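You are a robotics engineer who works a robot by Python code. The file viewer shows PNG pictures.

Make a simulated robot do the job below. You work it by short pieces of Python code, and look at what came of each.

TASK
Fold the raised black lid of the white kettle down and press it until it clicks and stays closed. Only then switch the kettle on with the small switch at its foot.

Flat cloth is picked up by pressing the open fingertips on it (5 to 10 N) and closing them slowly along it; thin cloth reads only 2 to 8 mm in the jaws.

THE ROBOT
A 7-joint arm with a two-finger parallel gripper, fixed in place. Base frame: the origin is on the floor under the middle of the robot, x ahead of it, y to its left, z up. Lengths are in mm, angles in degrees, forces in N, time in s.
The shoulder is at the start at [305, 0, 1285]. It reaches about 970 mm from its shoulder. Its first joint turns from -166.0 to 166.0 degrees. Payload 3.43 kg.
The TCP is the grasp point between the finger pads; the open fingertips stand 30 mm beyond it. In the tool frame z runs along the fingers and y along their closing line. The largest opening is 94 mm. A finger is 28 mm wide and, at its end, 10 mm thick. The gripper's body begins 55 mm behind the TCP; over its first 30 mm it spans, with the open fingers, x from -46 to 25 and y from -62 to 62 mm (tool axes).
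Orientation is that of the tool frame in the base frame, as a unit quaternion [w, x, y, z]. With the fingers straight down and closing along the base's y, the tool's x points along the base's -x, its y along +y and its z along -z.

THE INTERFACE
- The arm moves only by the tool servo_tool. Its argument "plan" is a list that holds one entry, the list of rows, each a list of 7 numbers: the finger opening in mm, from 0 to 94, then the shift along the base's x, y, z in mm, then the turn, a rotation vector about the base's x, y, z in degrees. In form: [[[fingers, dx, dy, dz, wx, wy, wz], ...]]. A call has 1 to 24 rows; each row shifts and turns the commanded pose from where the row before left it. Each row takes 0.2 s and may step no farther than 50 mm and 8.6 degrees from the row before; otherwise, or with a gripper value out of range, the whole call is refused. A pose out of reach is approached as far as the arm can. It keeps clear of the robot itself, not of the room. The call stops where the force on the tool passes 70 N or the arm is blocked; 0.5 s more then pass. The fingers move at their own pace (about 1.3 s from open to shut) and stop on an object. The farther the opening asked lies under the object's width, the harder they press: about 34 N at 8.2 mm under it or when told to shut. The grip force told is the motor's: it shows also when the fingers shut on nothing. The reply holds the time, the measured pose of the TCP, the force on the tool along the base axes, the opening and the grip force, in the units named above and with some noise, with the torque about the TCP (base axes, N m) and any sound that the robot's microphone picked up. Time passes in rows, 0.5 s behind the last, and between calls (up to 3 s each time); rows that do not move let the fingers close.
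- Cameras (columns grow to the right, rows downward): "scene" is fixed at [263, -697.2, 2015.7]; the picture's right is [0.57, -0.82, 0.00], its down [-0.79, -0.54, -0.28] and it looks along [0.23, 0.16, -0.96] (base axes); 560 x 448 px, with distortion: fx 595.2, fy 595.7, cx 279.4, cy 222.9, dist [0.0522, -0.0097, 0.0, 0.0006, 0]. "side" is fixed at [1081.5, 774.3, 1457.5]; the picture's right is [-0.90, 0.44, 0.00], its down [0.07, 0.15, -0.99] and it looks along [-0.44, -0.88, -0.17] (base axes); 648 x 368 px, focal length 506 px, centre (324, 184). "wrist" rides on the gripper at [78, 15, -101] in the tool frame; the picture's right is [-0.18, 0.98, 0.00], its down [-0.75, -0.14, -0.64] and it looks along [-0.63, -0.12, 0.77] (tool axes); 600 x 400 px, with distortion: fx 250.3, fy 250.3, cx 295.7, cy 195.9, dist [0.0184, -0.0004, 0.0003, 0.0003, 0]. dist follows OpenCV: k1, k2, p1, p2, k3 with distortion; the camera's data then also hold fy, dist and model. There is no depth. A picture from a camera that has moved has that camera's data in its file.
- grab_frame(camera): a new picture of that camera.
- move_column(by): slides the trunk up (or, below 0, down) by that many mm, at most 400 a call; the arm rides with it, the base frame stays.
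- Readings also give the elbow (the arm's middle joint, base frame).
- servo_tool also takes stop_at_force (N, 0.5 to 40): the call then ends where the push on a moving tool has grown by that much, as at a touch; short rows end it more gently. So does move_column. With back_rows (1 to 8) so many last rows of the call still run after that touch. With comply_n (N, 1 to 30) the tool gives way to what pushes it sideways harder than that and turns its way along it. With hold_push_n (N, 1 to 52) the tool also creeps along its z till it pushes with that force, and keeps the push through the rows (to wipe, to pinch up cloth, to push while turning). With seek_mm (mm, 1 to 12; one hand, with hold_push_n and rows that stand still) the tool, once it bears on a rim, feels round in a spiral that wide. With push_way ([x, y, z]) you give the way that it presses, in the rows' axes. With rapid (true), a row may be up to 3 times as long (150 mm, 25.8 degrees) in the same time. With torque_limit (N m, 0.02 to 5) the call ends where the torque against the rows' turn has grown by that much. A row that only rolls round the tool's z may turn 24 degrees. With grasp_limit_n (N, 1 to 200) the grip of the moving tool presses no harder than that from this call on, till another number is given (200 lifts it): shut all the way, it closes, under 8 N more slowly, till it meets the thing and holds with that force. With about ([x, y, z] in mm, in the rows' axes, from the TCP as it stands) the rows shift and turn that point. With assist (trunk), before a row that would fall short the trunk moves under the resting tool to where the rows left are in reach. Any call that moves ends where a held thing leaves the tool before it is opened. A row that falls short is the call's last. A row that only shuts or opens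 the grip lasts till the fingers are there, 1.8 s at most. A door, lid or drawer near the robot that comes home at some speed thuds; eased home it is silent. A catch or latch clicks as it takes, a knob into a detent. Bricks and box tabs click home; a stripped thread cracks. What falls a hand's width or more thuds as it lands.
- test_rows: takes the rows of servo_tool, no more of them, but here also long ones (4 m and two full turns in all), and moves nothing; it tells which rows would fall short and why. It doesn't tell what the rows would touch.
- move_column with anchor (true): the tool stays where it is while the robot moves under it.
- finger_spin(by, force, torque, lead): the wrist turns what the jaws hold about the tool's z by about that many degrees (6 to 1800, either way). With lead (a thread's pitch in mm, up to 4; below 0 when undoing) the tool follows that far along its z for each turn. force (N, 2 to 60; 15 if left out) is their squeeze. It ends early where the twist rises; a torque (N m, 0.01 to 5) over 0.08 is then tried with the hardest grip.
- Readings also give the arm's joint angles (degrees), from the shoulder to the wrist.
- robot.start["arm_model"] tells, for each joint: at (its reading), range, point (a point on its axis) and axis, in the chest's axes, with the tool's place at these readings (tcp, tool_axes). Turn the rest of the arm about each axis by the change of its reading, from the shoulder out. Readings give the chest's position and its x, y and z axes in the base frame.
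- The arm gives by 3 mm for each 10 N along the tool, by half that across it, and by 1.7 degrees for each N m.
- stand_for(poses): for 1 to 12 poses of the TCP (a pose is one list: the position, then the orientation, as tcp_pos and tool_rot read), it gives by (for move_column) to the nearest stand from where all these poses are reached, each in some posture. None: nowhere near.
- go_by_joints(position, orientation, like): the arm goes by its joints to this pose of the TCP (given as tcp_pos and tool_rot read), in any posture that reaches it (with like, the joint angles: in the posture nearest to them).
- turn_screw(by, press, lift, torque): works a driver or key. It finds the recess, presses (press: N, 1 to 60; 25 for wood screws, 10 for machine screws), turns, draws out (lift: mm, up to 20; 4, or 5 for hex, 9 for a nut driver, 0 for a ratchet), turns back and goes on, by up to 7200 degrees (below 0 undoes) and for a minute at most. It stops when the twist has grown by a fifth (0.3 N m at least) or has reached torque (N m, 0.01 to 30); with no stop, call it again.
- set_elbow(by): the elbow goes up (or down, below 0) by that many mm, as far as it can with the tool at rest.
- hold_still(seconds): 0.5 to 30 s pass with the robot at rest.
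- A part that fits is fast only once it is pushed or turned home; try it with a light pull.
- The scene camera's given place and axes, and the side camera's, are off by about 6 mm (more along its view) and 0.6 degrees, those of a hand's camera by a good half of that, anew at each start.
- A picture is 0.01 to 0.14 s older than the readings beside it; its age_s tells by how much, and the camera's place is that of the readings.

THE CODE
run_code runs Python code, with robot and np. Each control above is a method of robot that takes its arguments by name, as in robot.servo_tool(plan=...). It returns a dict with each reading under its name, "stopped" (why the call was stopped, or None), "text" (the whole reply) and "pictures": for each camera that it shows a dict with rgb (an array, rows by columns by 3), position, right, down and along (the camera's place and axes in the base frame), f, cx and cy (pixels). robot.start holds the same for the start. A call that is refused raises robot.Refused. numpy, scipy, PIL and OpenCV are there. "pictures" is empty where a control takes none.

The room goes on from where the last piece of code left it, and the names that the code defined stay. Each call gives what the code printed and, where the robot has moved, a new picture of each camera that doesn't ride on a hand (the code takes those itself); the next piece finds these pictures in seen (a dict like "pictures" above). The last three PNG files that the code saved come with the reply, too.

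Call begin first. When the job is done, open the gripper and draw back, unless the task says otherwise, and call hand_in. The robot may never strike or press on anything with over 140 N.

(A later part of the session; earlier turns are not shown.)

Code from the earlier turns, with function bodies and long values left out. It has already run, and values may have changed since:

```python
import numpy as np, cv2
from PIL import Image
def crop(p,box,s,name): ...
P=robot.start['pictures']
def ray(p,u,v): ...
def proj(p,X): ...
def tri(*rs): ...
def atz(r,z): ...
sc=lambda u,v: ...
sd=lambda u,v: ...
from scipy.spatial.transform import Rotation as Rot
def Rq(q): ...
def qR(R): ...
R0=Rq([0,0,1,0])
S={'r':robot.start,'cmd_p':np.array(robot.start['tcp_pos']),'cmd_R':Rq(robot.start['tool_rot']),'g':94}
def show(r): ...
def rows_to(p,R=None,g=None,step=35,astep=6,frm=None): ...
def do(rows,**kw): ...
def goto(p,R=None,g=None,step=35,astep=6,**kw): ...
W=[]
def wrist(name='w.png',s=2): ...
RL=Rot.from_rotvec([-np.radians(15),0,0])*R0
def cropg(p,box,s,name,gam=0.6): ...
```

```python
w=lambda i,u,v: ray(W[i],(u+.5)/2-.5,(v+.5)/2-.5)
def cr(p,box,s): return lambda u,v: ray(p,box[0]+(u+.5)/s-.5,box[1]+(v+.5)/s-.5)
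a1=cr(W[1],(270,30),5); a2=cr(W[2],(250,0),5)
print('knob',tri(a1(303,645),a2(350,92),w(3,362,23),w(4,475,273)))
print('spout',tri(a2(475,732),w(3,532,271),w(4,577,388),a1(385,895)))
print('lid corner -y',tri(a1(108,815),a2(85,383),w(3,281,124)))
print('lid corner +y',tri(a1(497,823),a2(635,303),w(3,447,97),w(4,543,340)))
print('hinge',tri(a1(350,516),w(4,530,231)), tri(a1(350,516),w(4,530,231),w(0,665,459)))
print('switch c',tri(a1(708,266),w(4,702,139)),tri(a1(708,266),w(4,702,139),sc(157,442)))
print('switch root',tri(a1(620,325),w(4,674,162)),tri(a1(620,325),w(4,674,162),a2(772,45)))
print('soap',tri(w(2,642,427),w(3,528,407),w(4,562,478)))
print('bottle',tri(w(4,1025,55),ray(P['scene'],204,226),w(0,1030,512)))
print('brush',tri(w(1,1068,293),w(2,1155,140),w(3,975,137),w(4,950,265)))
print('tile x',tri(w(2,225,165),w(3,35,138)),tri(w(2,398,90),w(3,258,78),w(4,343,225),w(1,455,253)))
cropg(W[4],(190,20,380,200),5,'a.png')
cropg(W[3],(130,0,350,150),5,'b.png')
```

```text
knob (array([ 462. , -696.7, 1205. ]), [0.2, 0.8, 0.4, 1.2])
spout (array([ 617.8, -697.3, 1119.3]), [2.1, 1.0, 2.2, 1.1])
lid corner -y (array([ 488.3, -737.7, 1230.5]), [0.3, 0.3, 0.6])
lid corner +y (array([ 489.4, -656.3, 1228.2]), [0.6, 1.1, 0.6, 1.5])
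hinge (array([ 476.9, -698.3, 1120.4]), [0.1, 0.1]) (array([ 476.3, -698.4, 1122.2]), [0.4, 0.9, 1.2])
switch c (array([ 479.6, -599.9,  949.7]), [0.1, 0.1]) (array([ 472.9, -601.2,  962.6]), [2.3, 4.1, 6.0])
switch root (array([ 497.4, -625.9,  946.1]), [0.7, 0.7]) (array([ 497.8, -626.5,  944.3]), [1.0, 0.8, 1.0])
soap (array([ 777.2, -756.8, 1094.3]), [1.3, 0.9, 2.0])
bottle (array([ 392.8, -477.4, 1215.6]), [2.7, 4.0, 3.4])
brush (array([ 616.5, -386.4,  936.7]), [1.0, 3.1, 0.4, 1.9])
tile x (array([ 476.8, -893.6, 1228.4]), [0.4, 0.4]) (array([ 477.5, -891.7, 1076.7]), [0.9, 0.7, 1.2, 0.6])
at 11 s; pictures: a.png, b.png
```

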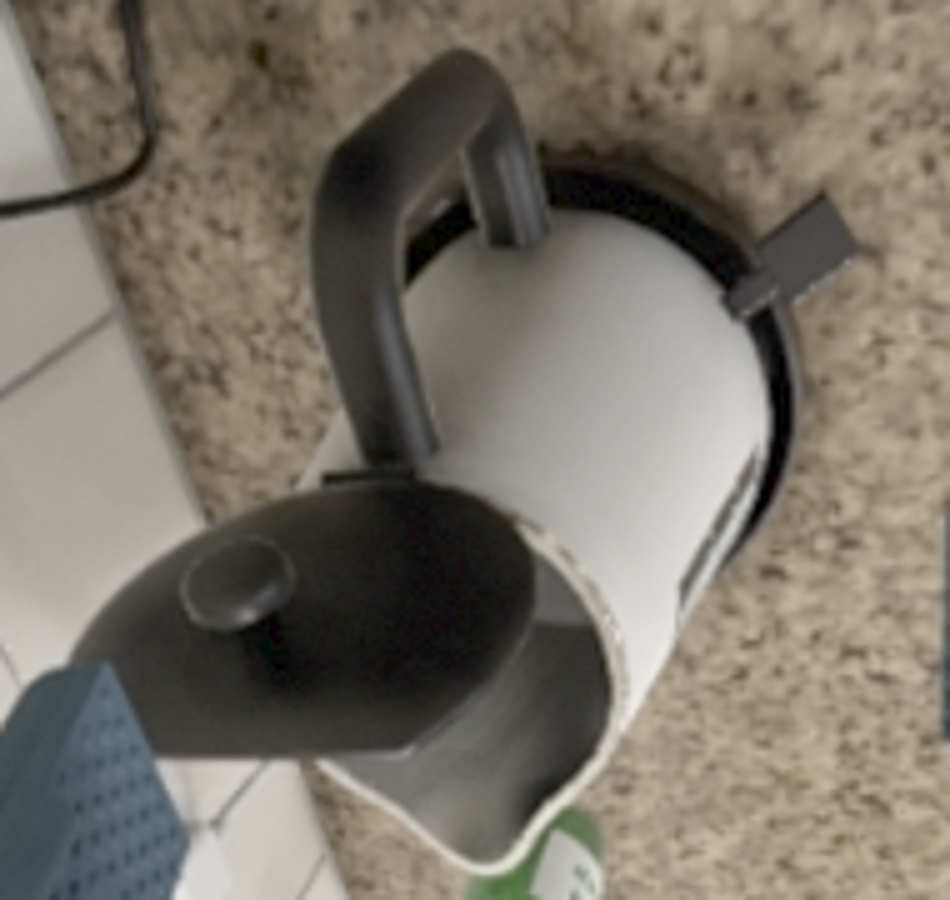

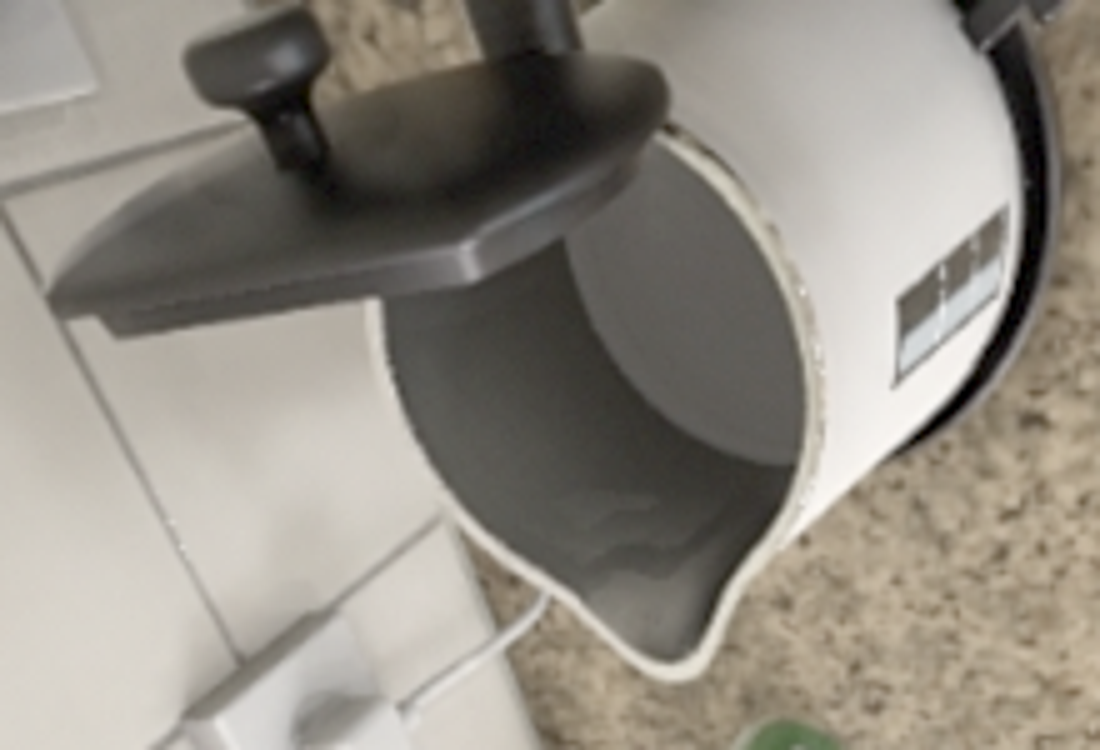

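```python
def tcp_for_tip(tip,R): return np.array(tip,float)-30*R.apply([0,0,1])
def tip_now():
    r=S['r']; return (np.array(r['tcp_pos'])+30*Rq(r['tool_rot']).apply([0,0,1])).round(1)
do([[0,0,0,0,0,0,0]])
goto(tcp_for_tip([440,-666,1280],RL),RL)
goto(tcp_for_tip([442,-666,1203],RL),RL,step=10,stop_at_force=4)
print(tip_now()); wrist()
```

```text
{'t': 12.4, 'tcp_pos': [428.7, -590.7, 1330.0], 'tool_rot': [0.001, 0.0, 0.992, -0.127], 'force': [-0.2, -1.3, -0.2], 'wrist_torque': [-0.01, 0.03, 0.0], 'finger_gap': 0.1, 'elbow': [599.6, -253.7, 1398.8], 'joint angles': [35.0, 104.2, 69.9, 87.6, 84.8, 98.3, 54.6], 'stopped': None}
   >> ['mean force: [-0.07, 0.04, 0.19]', "joints allow a turn about the tool's z of: [110.0, -230.0]"]
{'t': 14.2, 'tcp_pos': [442.7, -657.1, 1309.0], 'tool_rot': [-0.003, -0.002, 0.991, -0.132], 'force': [0.0, 0.1, -0.3], 'wrist_torque': [0.0, 0.02, 0.03], 'finger_gap': 0.1, 'elbow': [570.4, -288.6, 1388.2], 'joint angles': [41.9, 103.2, 74.1, 73.7, 88.5, 95.1, 62.4], 'stopped': None}
   >> ["joints allow a turn about the tool's z of: [110.0, -230.0]"]
{'t': 17.8, 'tcp_pos': [441.6, -658.0, 1231.1], 'tool_rot': [0.002, -0.001, 0.992, -0.129], 'force': [0.0, 0.9, -0.5], 'wrist_torque': [-0.02, -0.03, -0.01], 'finger_gap': 0.1, 'elbow': [584.6, -287.5, 1347.3], 'joint angles': [40.3, 97.1, 77.5, 79.4, 93.0, 90.7, 59.9], 'stopped': None}
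   >> ["joints allow a turn about the tool's z of: [110.0, -230.0]"]
[ 441.7 -665.7 1202.1]
wrist idx 5
at 18 s; pictures: scene, side, w.png
```

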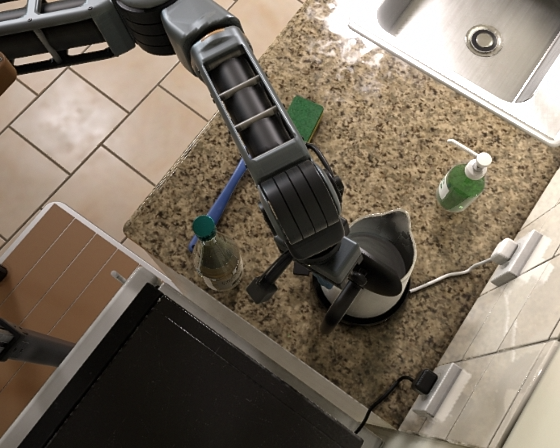

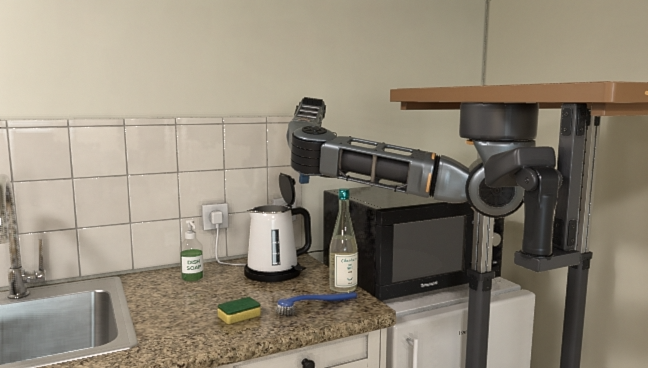

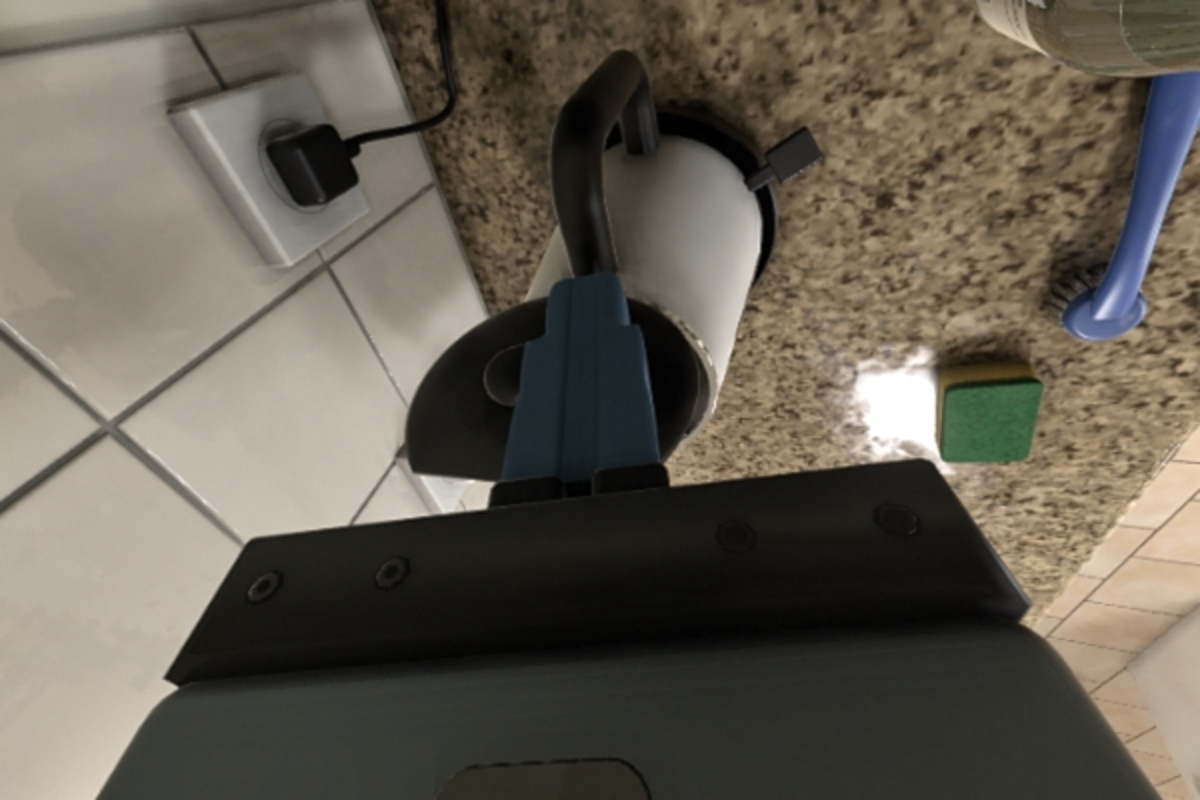

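```python
H=np.array([477,-666,1121.])
def tip_at(th):
    u=82+(82-th)/82*12; n=7; t=np.radians(th)
    return H+np.array([u*np.cos(t)-n*np.sin(t)-12,0,u*np.sin(t)+n*np.cos(t)])
def path(tips,R,g=0):
    cur=np.array(S['r']['tcp_pos']); rows=[]
    for tp in tips:
        p=tcp_for_tip(tp,R); rows.append([g]+[float(x) for x in p-cur]+[0,0,0]); cur=p
    return rows
rows=path([tip_at(t) for t in (95,90,85,80,75,70,65,60,55)],RL)
print(np.round(rows,1))
do(rows+[[0]*7]*3,stop_at_force=4)
print(tip_now()); wrist()
```

```text
[[ 0.   9.4 -0.2 -1.9  0.   0.   0. ]
 [ 0.   7.   0.   1.6  0.   0.   0. ]
 [ 0.   7.1  0.   1.   0.   0.   0. ]
 [ 0.   7.3  0.   0.4  0.   0.   0. ]
 [ 0.   7.3  0.  -0.3  0.   0.   0. ]
 [ 0.   7.3  0.  -0.9  0.   0.   0. ]
 [ 0.   7.3  0.  -1.6  0.   0.   0. ]
 [ 0.   7.2  0.  -2.2  0.   0.   0. ]
 [ 0.   7.   0.  -2.9  0.   0.   0. ]]
{'t': 21.2, 'tcp_pos': [508.1, -658.1, 1225.1], 'tool_rot': [0.002, -0.001, 0.992, -0.129], 'force': [-0.3, -0.6, -0.4], 'wrist_torque': [-0.01, 0.02, 0.02], 'finger_gap': 0.1, 'elbow': [606.6, -269.0, 1340.0], 'joint angles': [36.6, 96.4, 77.8, 74.9, 92.8, 89.6, 68.0], 'stopped': None}
   >> ['mean force: [0.09, -0.37, -0.22]', "joints allow a turn about the tool's z of: [100.0, -240.0]", 'heard: click']
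[ 508.2 -665.8 1196.1]
wrist idx 6
at 21 s; pictures: scene, side, w.png
```

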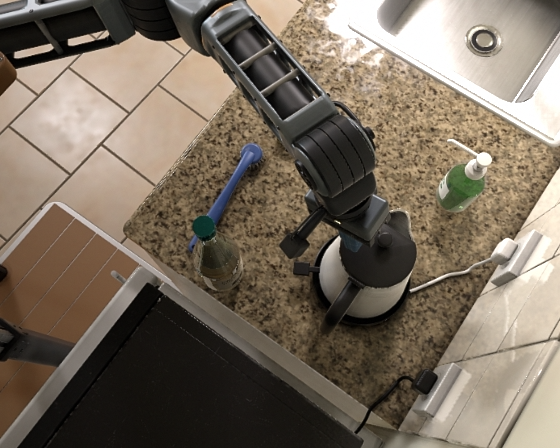

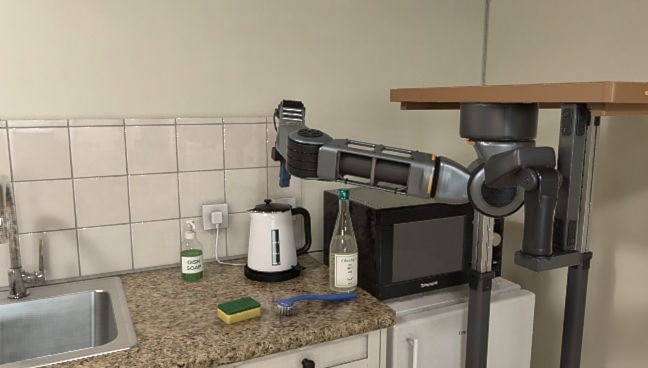

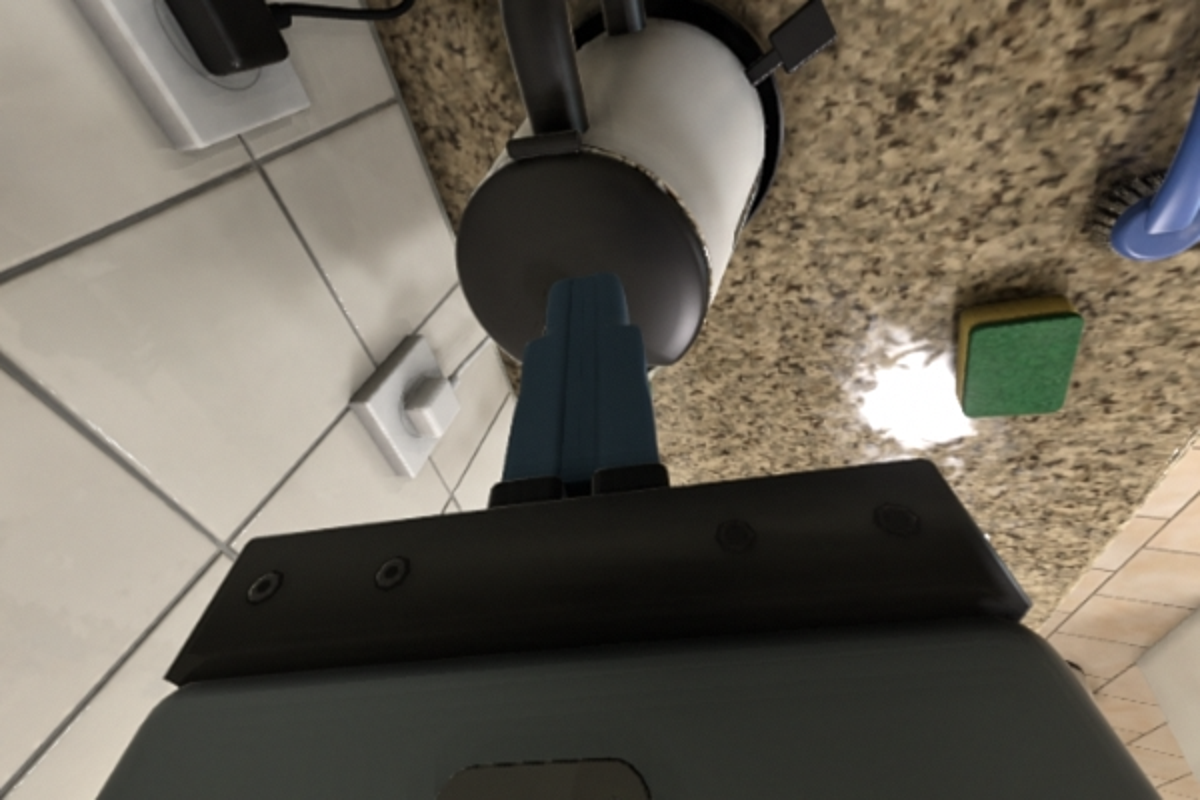

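```python
before=seen['side']
cropg(seen['side'],(235,180,325,240),10,'a.png',0.7)
cropg(W[6],(210,50,380,200),6,'b.png')
cropg(seen['scene'],(320,190,440,330),7,'c.png')
```

```text
at 21 s; pictures: a.png, b.png, c.png
```

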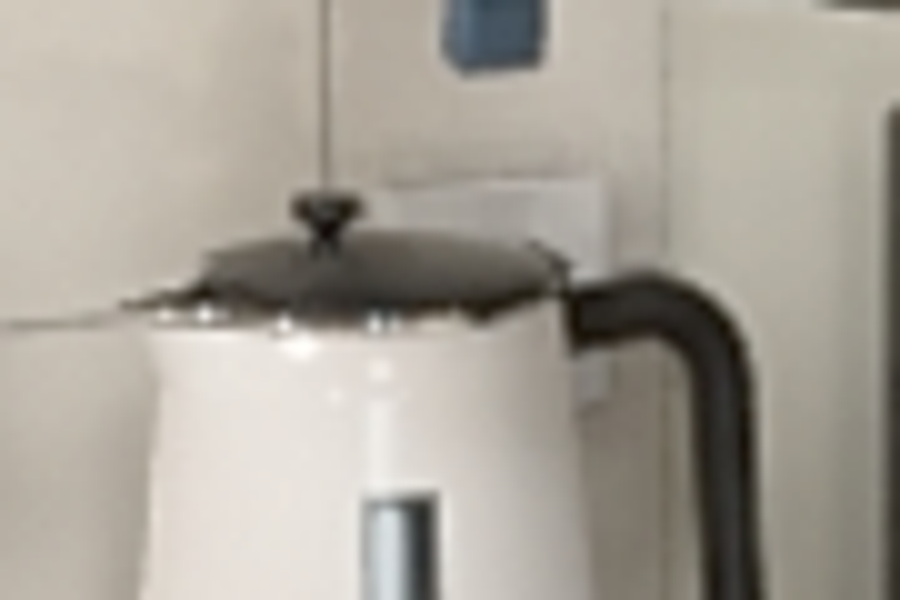

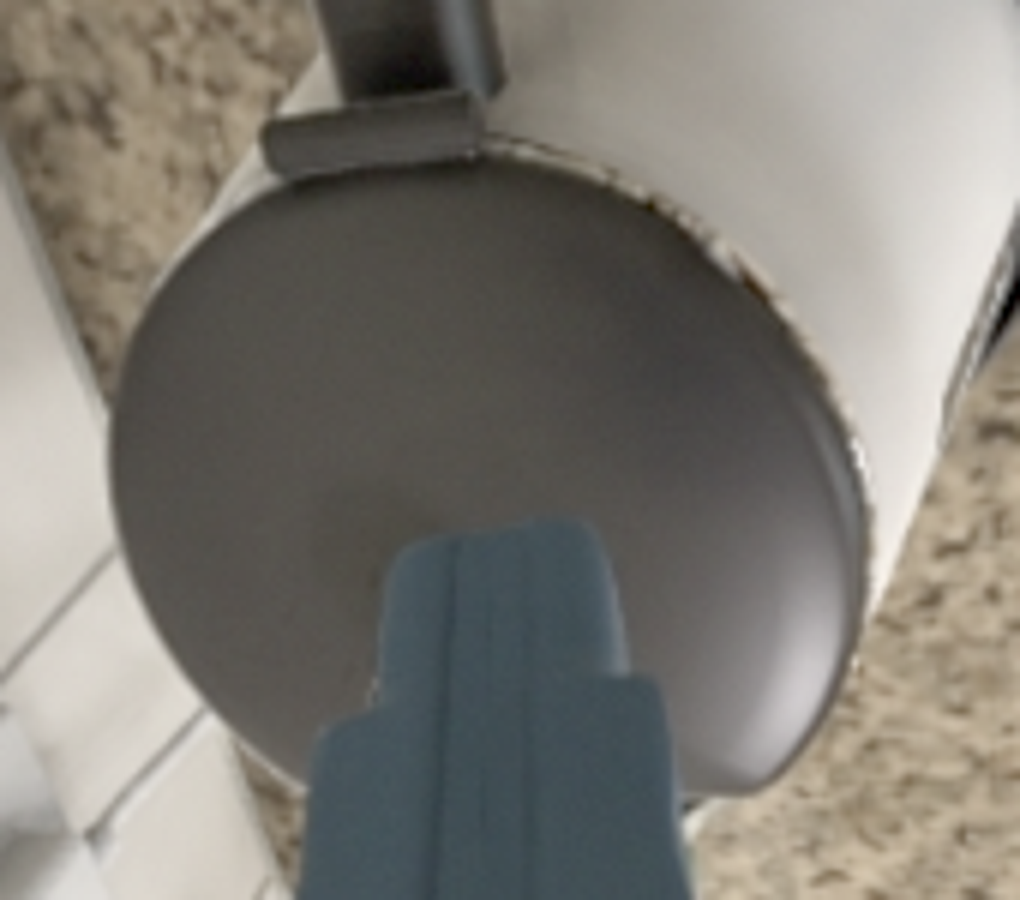

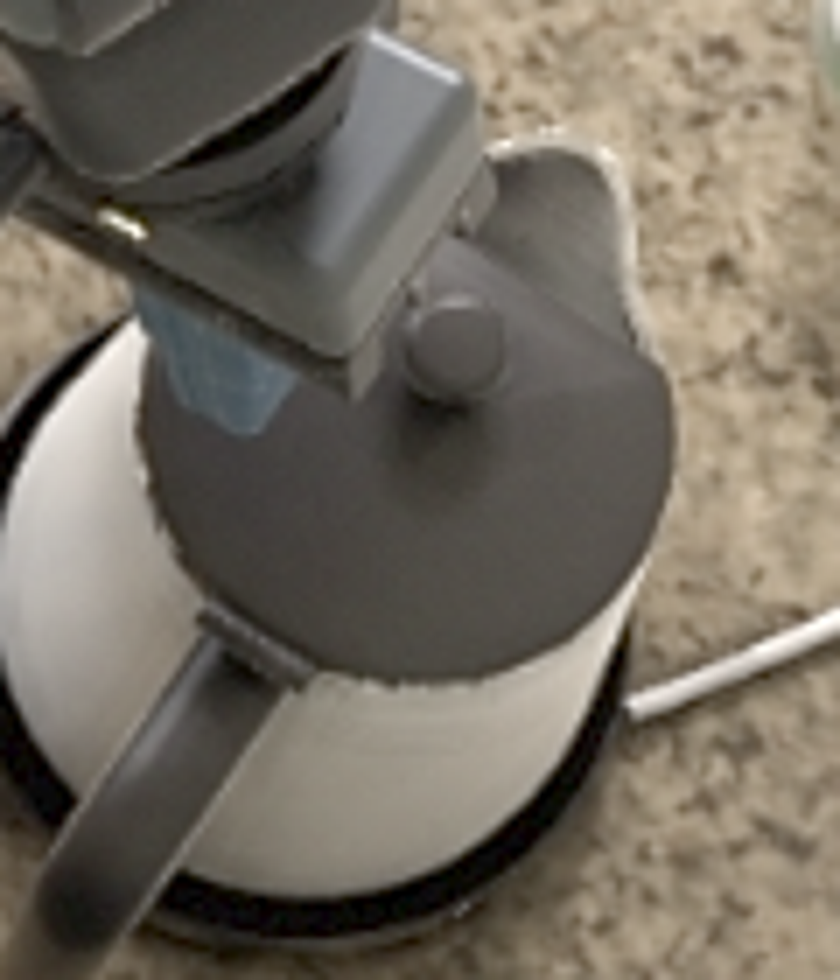

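```python
k1=cr(seen['scene'],(320,190),7)(455,347); k2=cr(seen['side'],(235,180),10)(327,197)
print(tri(k1,k2))
goto(tcp_for_tip([556,-702,1185],RL),RL,step=15)
wrist('w1.png')
goto(tcp_for_tip([556,-702,1142],RL),RL,step=3,stop_at_force=3)
print(tip_now()); wrist('w2.png')
cropg(robot.grab_frame(camera='side')['pictures']['side'],(235,180,325,240),10,'a.png',0.7)
```

```text
(array([ 546.7, -701.9, 1145.6]), [6.8, 6.8])
{'t': 22.6, 'tcp_pos': [554.7, -693.7, 1214.6], 'tool_rot': [0.002, 0.0, 0.991, -0.131], 'force': [-0.2, 0.6, 0.0], 'wrist_torque': [0.0, 0.04, 0.0], 'finger_gap': 0.1, 'elbow': [581.1, -287.8, 1337.4], 'joint angles': [40.6, 96.1, 79.0, 60.2, 93.4, 87.7, 79.0], 'stopped': None}
   >> ["joints allow a turn about the tool's z of: [90.0, -250.0]"]
wrist idx 7
{'t': 25.6, 'tcp_pos': [556.2, -694.3, 1183.7], 'tool_rot': [-0.003, 0.0, 0.991, -0.134], 'force': [0.0, 0.8, 1.1], 'wrist_torque': [0.03, 0.02, -0.01], 'finger_gap': 0.1, 'elbow': [591.3, -287.6, 1316.7], 'joint angles': [39.9, 93.4, 79.0, 61.7, 95.1, 86.2, 78.4], 'stopped': "stopped in row 12: the force on the tool changed by as much as was asked; the commanded pose now lies on the row's line, as far along as the tool got"}
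   >> ["joints allow a turn about the tool's z of: [90.0, -250.0]", "stopped in row 12: the force on the tool changed by as much as was asked; the commanded pose now lies on the row's line, as far along as the tool got"]
[ 556.  -702.3 1154.8]
wrist idx 8
at 26 s; pictures: scene, side, w1.png, w2.png, a.png
```

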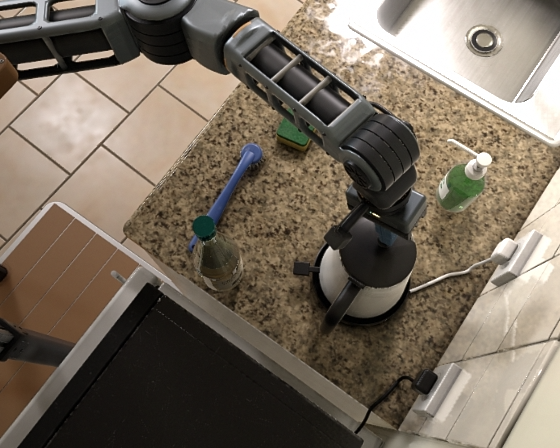

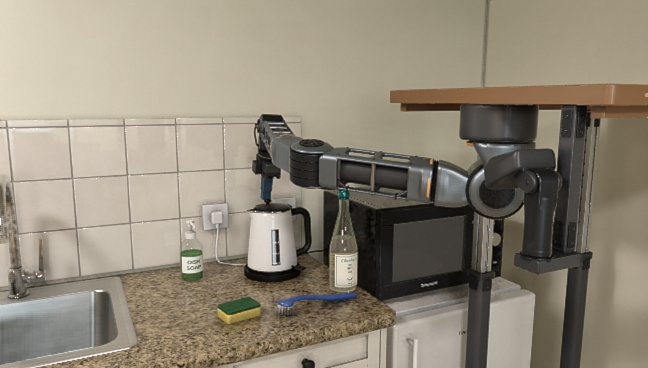

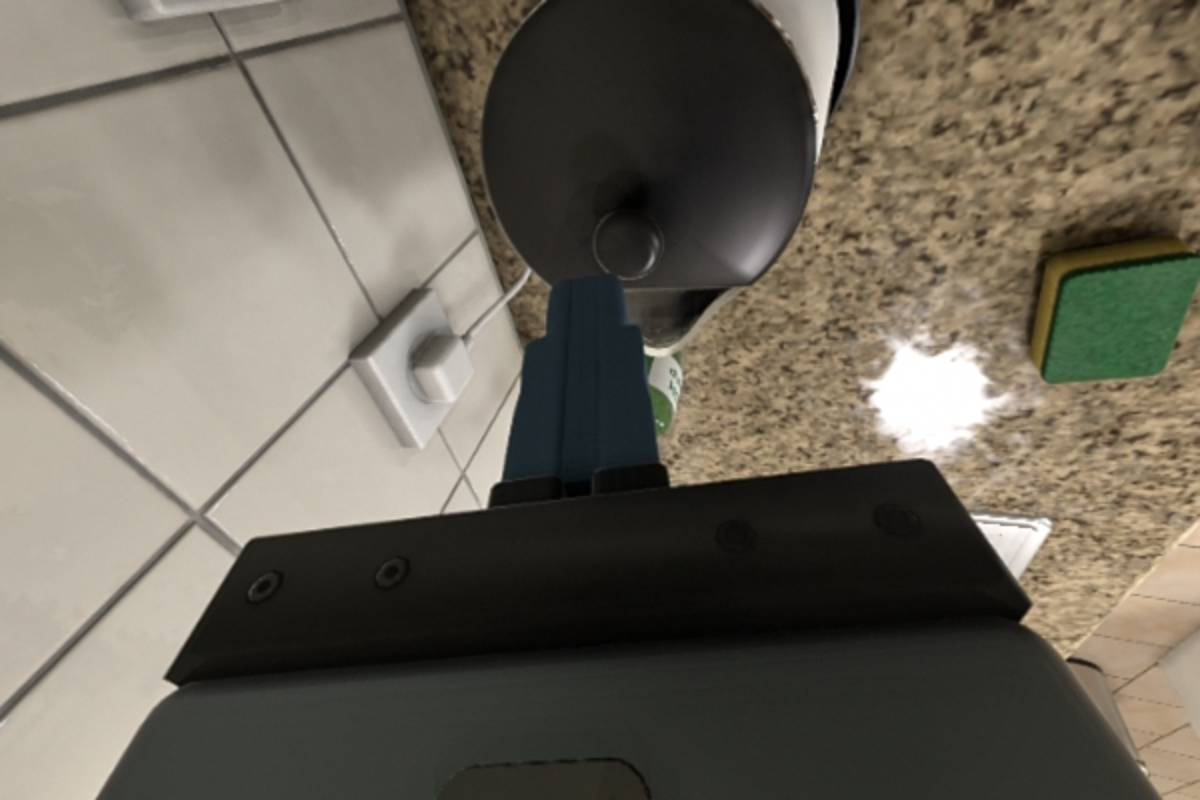

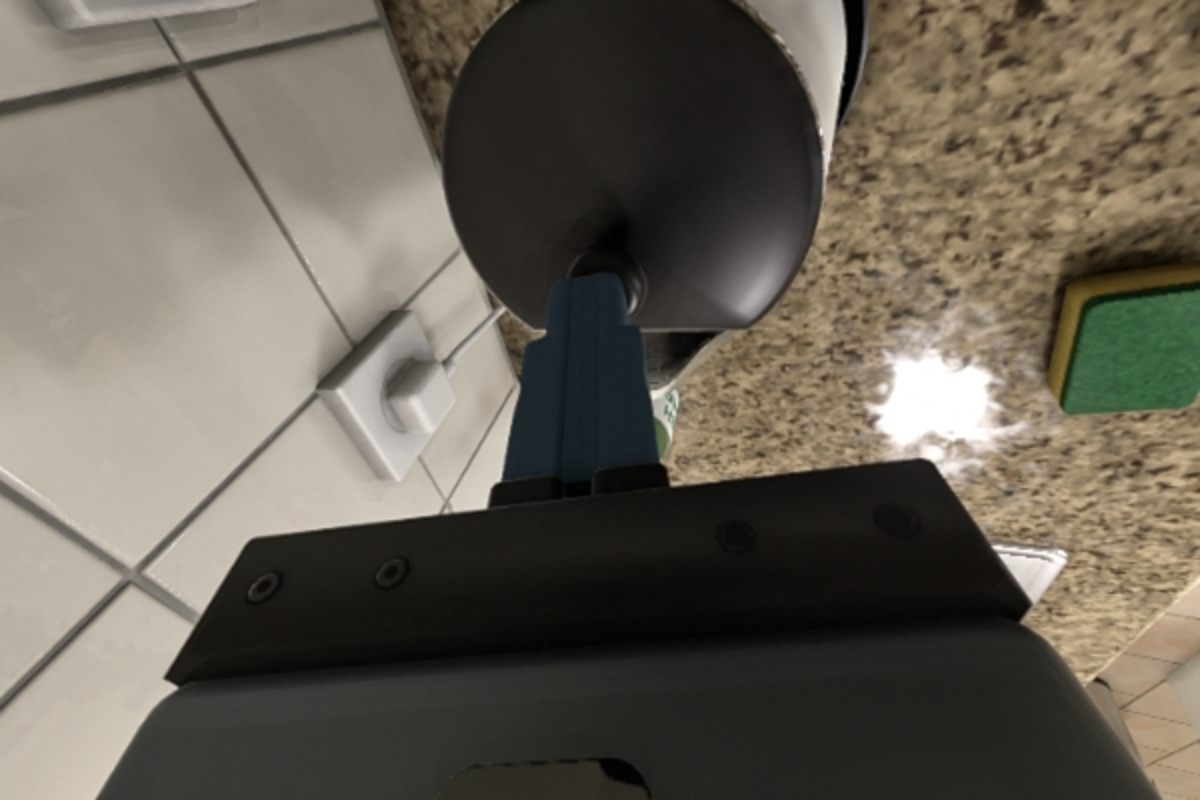

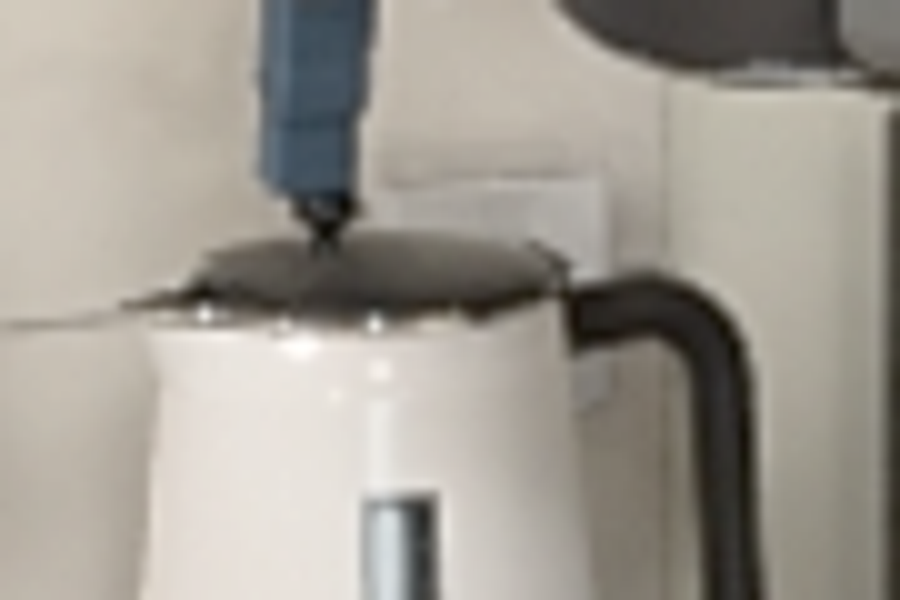

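```python
for i in range(9):
    r=robot.servo_tool(plan=[[[0,0,0,-1.5,0,0,0]]+[[0]*7]*3]); S['r']=r
    print(i,tip_now(),r['force'],[l for l in r['text'].split('\n') if 'heard' in l or 'mean' in l or 'stop' in l])
    if 'heard' in r['text'] or r['force'][2]>25: break
wrist('w2.png')
cropg(robot.grab_frame(camera='side')['pictures']['side'],(235,180,325,240),10,'a.png',0.7)
```

```text
0 [ 556.  -702.3 1154.4] [0.3, 2.2, 3.1] ['mean force: [-0.02, 1.76, 3.62]']
1 [ 556.6 -701.2 1154.2] [1.6, -0.5, 4.8] ['mean force: [2.01, -0.3, 5.94]']
2 [ 556.7 -701.2 1154. ] [0.0, -0.2, 7.3] ['mean force: [-0.58, 0.28, 7.6]']
3 [ 556.6 -701.2 1153.7] [1.1, -1.2, 10.1] ['mean force: [1.97, -1.0, 9.45]']
4 [ 556.4 -701.1 1153.8] [1.4, -1.6, 11.5] ['mean force: [2.13, -1.12, 11.68]']
5 [ 556.5 -701.1 1153.4] [0.1, -0.4, 15.4] ['mean force: [0.35, -0.39, 15.16]']
6 [ 556.5 -701.1 1153.3] [-1.0, -2.2, 18.3] ['mean force: [-0.41, -0.73, 17.77]']
7 [ 556.5 -701.1 1153.3] [-0.5, -1.1, 19.4] ['mean force: [-0.39, -0.94, 19.87]']
8 [ 555.1 -701.4 1152.5] [-0.4, -1.3, 20.5] ['mean force: [-0.48, -1.08, 21.79]']
wrist idx 9
at 34 s; pictures: scene, side, w2.png, a.png
```

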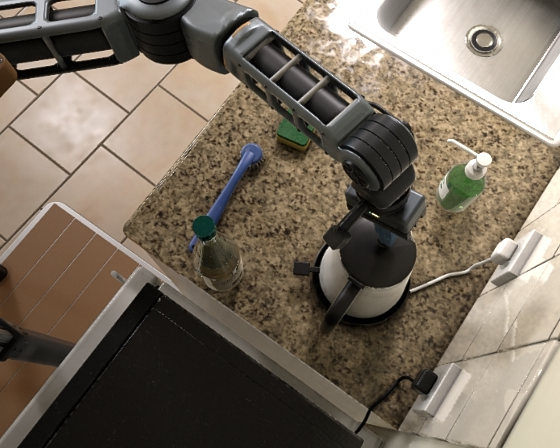

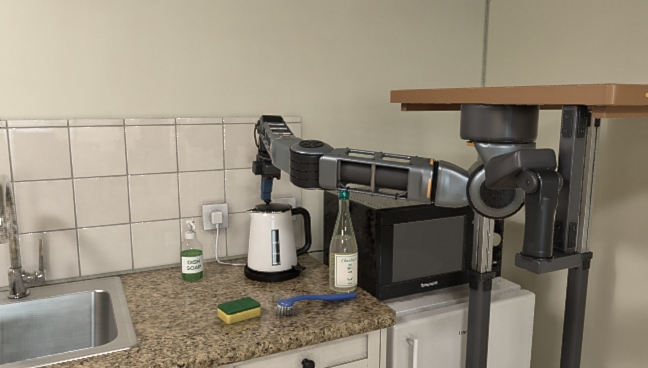

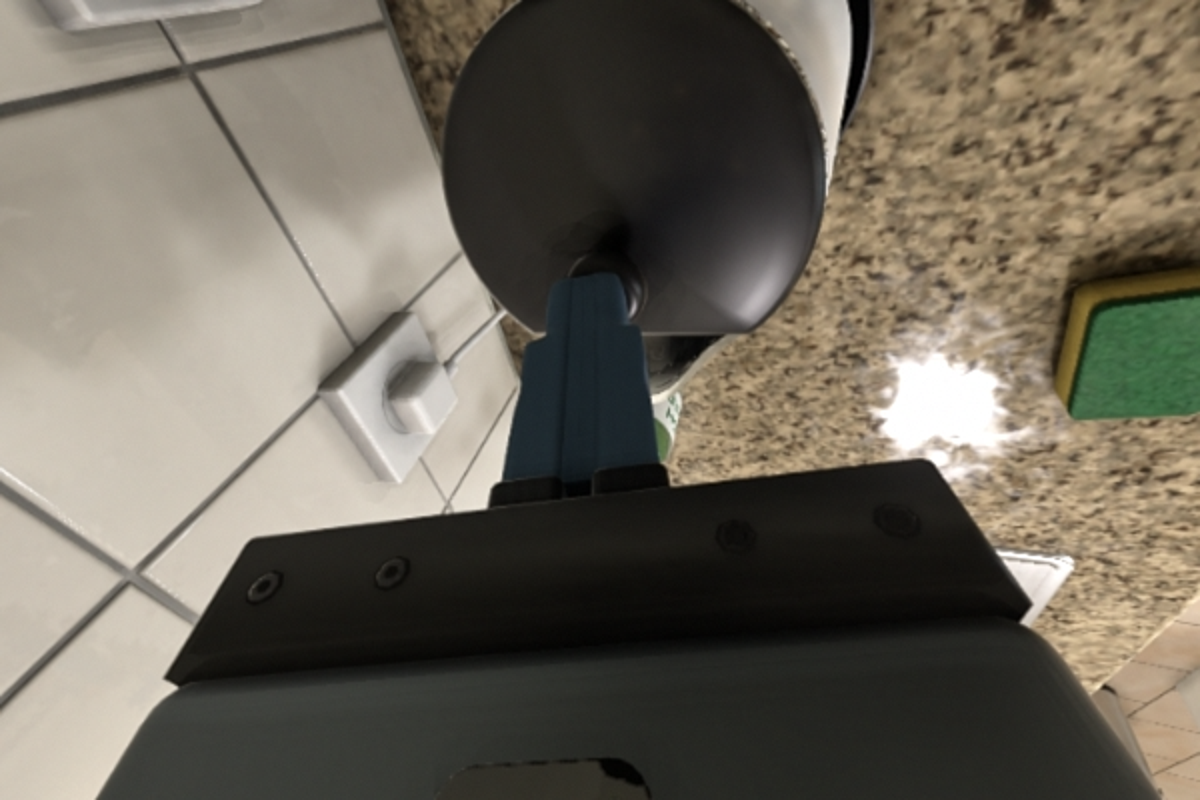

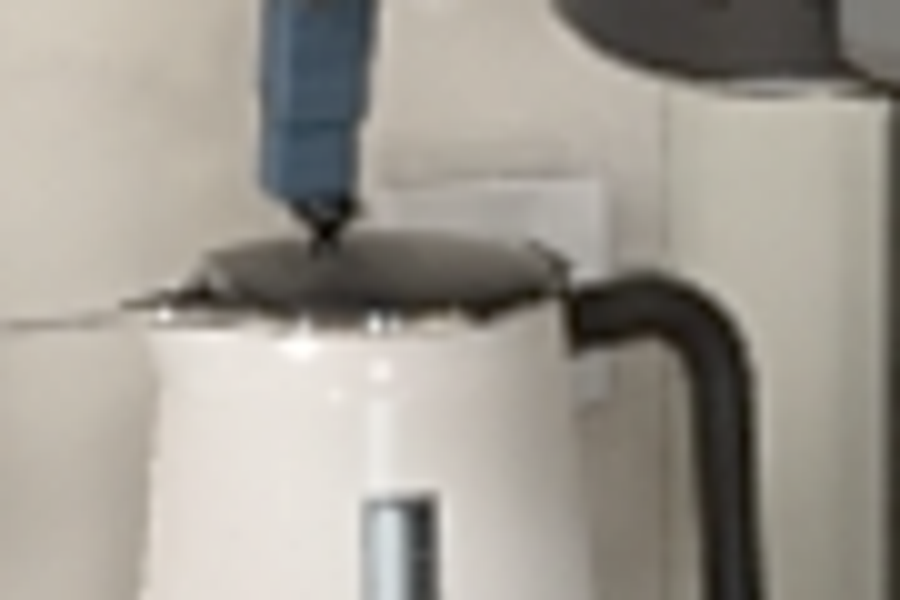

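```python
do([[0,0,0,8,0,0,0],[0,0,0,12,0,0,0],[0,0,0,25,0,0,0],[0,0,0,25,0,0,0]])
goto([520,-600,1250],RL,g=94); wrist('w1.png')
goto([560,-540,1200],RL); wrist('w2.png')
cropg(robot.grab_frame(camera='side')['pictures']['side'],(235,180,325,240),10,'a.png',0.7)
```

```text
{'t': 34.9, 'tcp_pos': [557.4, -694.7, 1238.4], 'tool_rot': [-0.002, 0.0, 0.991, -0.133], 'force': [-0.8, 0.0, 0.2], 'wrist_torque': [-0.01, -0.01, -0.02], 'finger_gap': 0.1, 'elbow': [577.6, -291.2, 1347.4], 'joint angles': [41.4, 98.0, 77.4, 57.9, 92.3, 89.7, 80.1], 'stopped': None}
   >> ["joints allow a turn about the tool's z of: [90.0, -250.0]"]
{'t': 36.8, 'tcp_pos': [518.5, -602.1, 1252.1], 'tool_rot': [0.001, -0.001, 0.991, -0.131], 'force': [0.0, 0.0, -0.3], 'wrist_torque': [0.0, -0.03, 0.01], 'finger_gap': 93.9, 'elbow': [635.5, -225.6, 1346.5], 'joint angles': [29.0, 97.7, 74.2, 85.9, 90.2, 92.7, 64.2], 'stopped': None}
   >> ["joints allow a turn about the tool's z of: [100.0, -240.0]"]
wrist idx 10
{'t': 38.0, 'tcp_pos': [560.3, -538.9, 1200.9], 'tool_rot': [-0.001, 0.003, 0.991, -0.131], 'force': [-0.3, -0.7, 0.1], 'wrist_torque': [-0.04, -0.01, 0.0], 'finger_gap': 93.9, 'elbow': [676.0, -158.5, 1314.5], 'joint angles': [17.6, 92.8, 75.8, 97.6, 91.6, 90.2, 65.0], 'stopped': None}
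   >> ["joints allow a turn about the tool's z of: [100.0, -240.0]"]
wrist idx 11
at 38 s; pictures: scene, side, w1.png, w2.png, a.png
```

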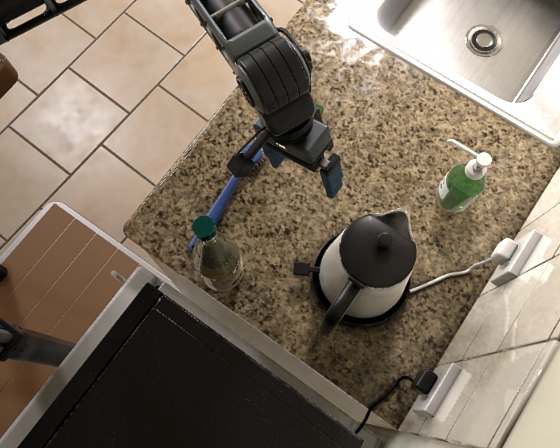

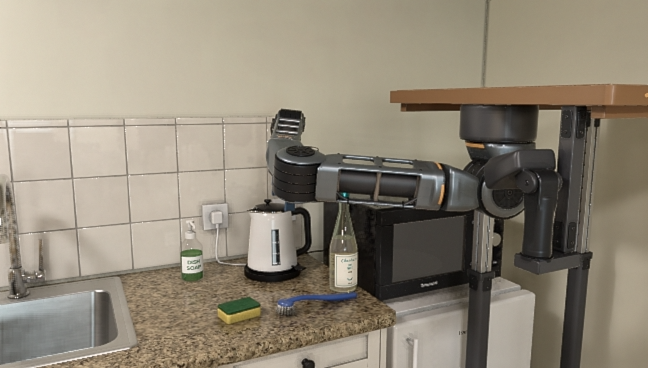

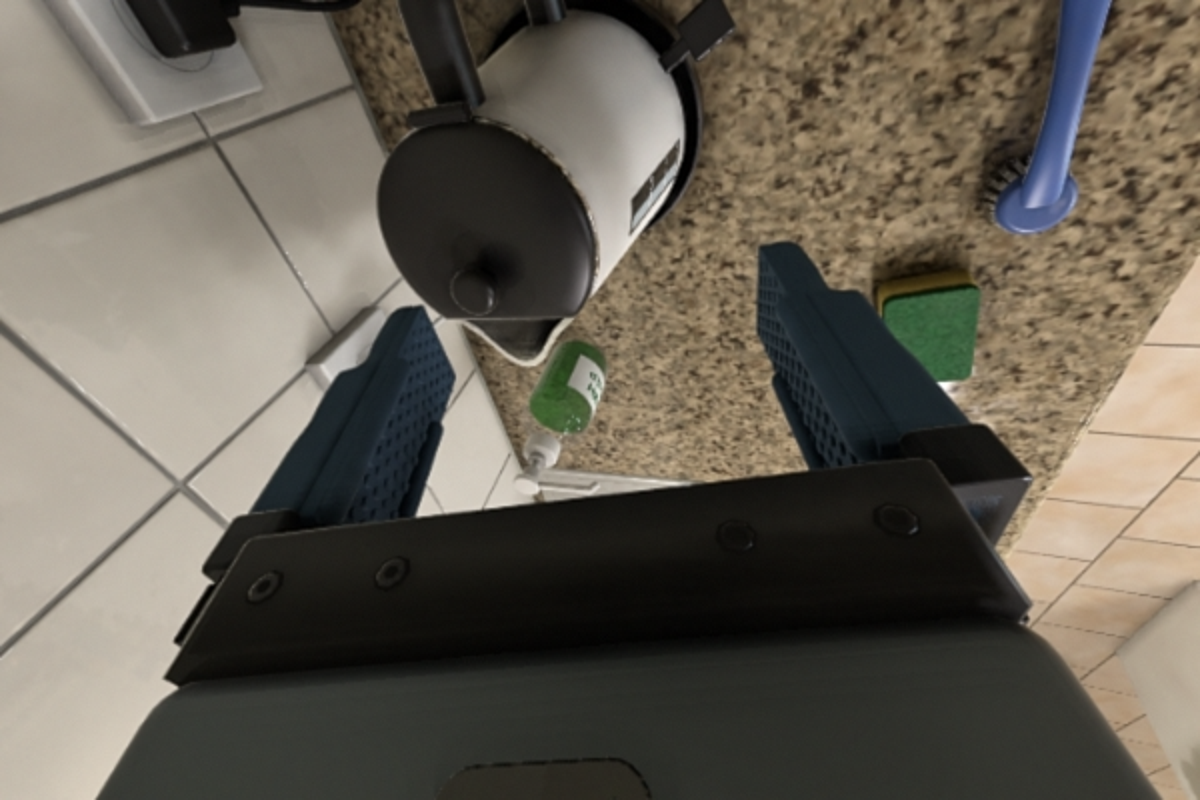

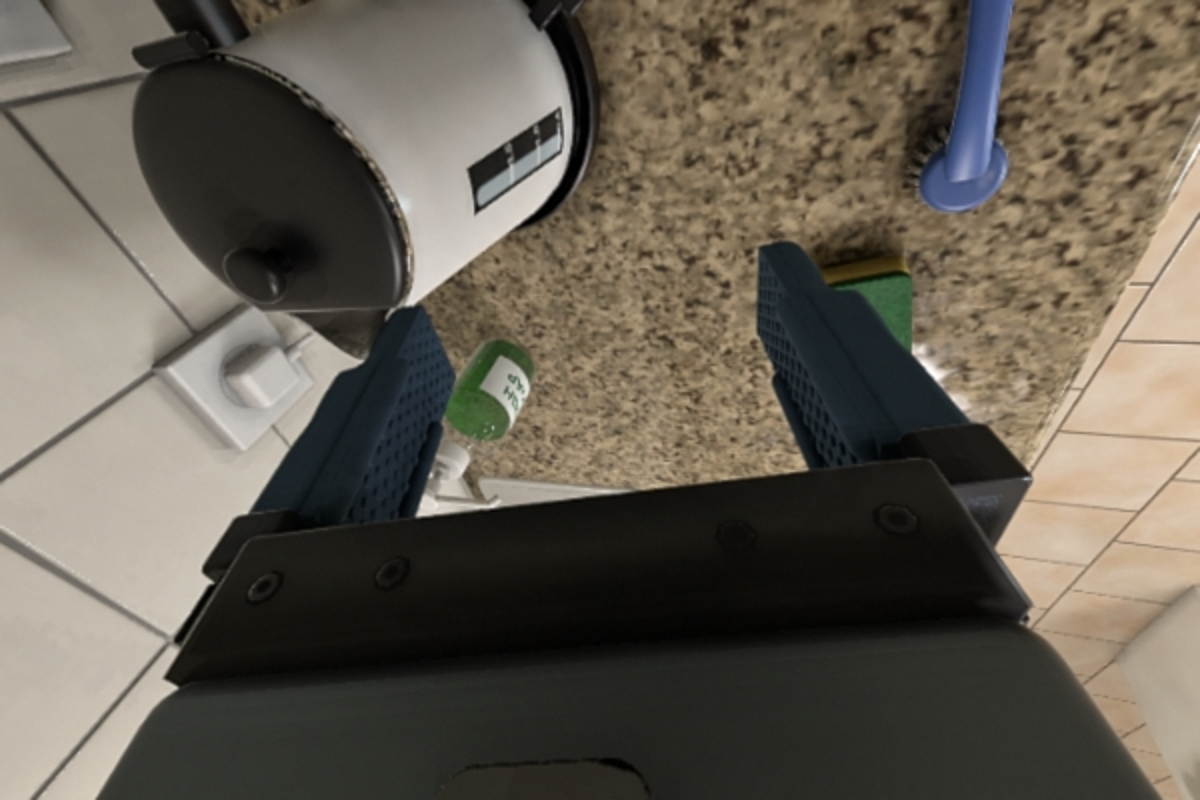

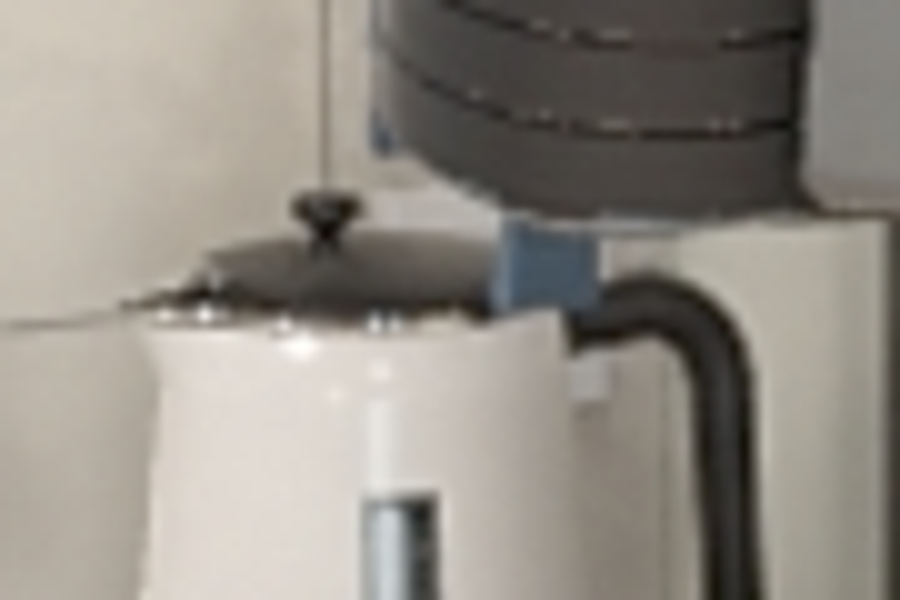

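```python
RS=Rot.from_rotvec([-np.radians(60),0,0])*R0
goto([600,-550,1190],Rot.from_rotvec([-np.radians(40),0,0])*R0)
goto([600,-565,1115],RS); wrist('w1.png')
print(proj(W[-1],[[477,-698,1121],[540,-636,1119],[585,-657,1125],[617,-697,1119]]))
```

```text
{'t': 39.5, 'tcp_pos': [600.3, -549.6, 1190.1], 'tool_rot': [0.001, -0.001, 0.941, -0.34], 'force': [0.1, 0.5, -0.2], 'wrist_torque': [-0.01, 0.0, -0.02], 'finger_gap': 93.9, 'elbow': [697.3, -89.1, 1243.5], 'joint angles': [7.6, 82.4, 73.8, 107.5, 108.5, 71.2, 66.3], 'stopped': None}
   >> ["joints allow a turn about the tool's z of: [110.0, -270.0]"]
{'t': 40.9, 'tcp_pos': [602.5, -563.3, 1114.6], 'tool_rot': [-0.001, 0.0, 0.865, -0.501], 'force': [-0.3, -0.4, -0.7], 'wrist_torque': [0.01, 0.0, 0.01], 'finger_gap': 93.9, 'elbow': [671.2, -45.6, 1122.1], 'joint angles': [1.5, 65.1, 80.0, 112.3, 131.0, 50.8, 67.2], 'stopped': None}
   >> ["joints allow a turn about the tool's z of: [170.0, -280.0]"]
wrist idx 12
[[131.79298283 -85.40974592]
 [207.35993823  47.97208849]
 [218.02174281 118.36865152]
 [225.68823328 137.38502835]]
at 41 s; pictures: scene, side, w1.png
```

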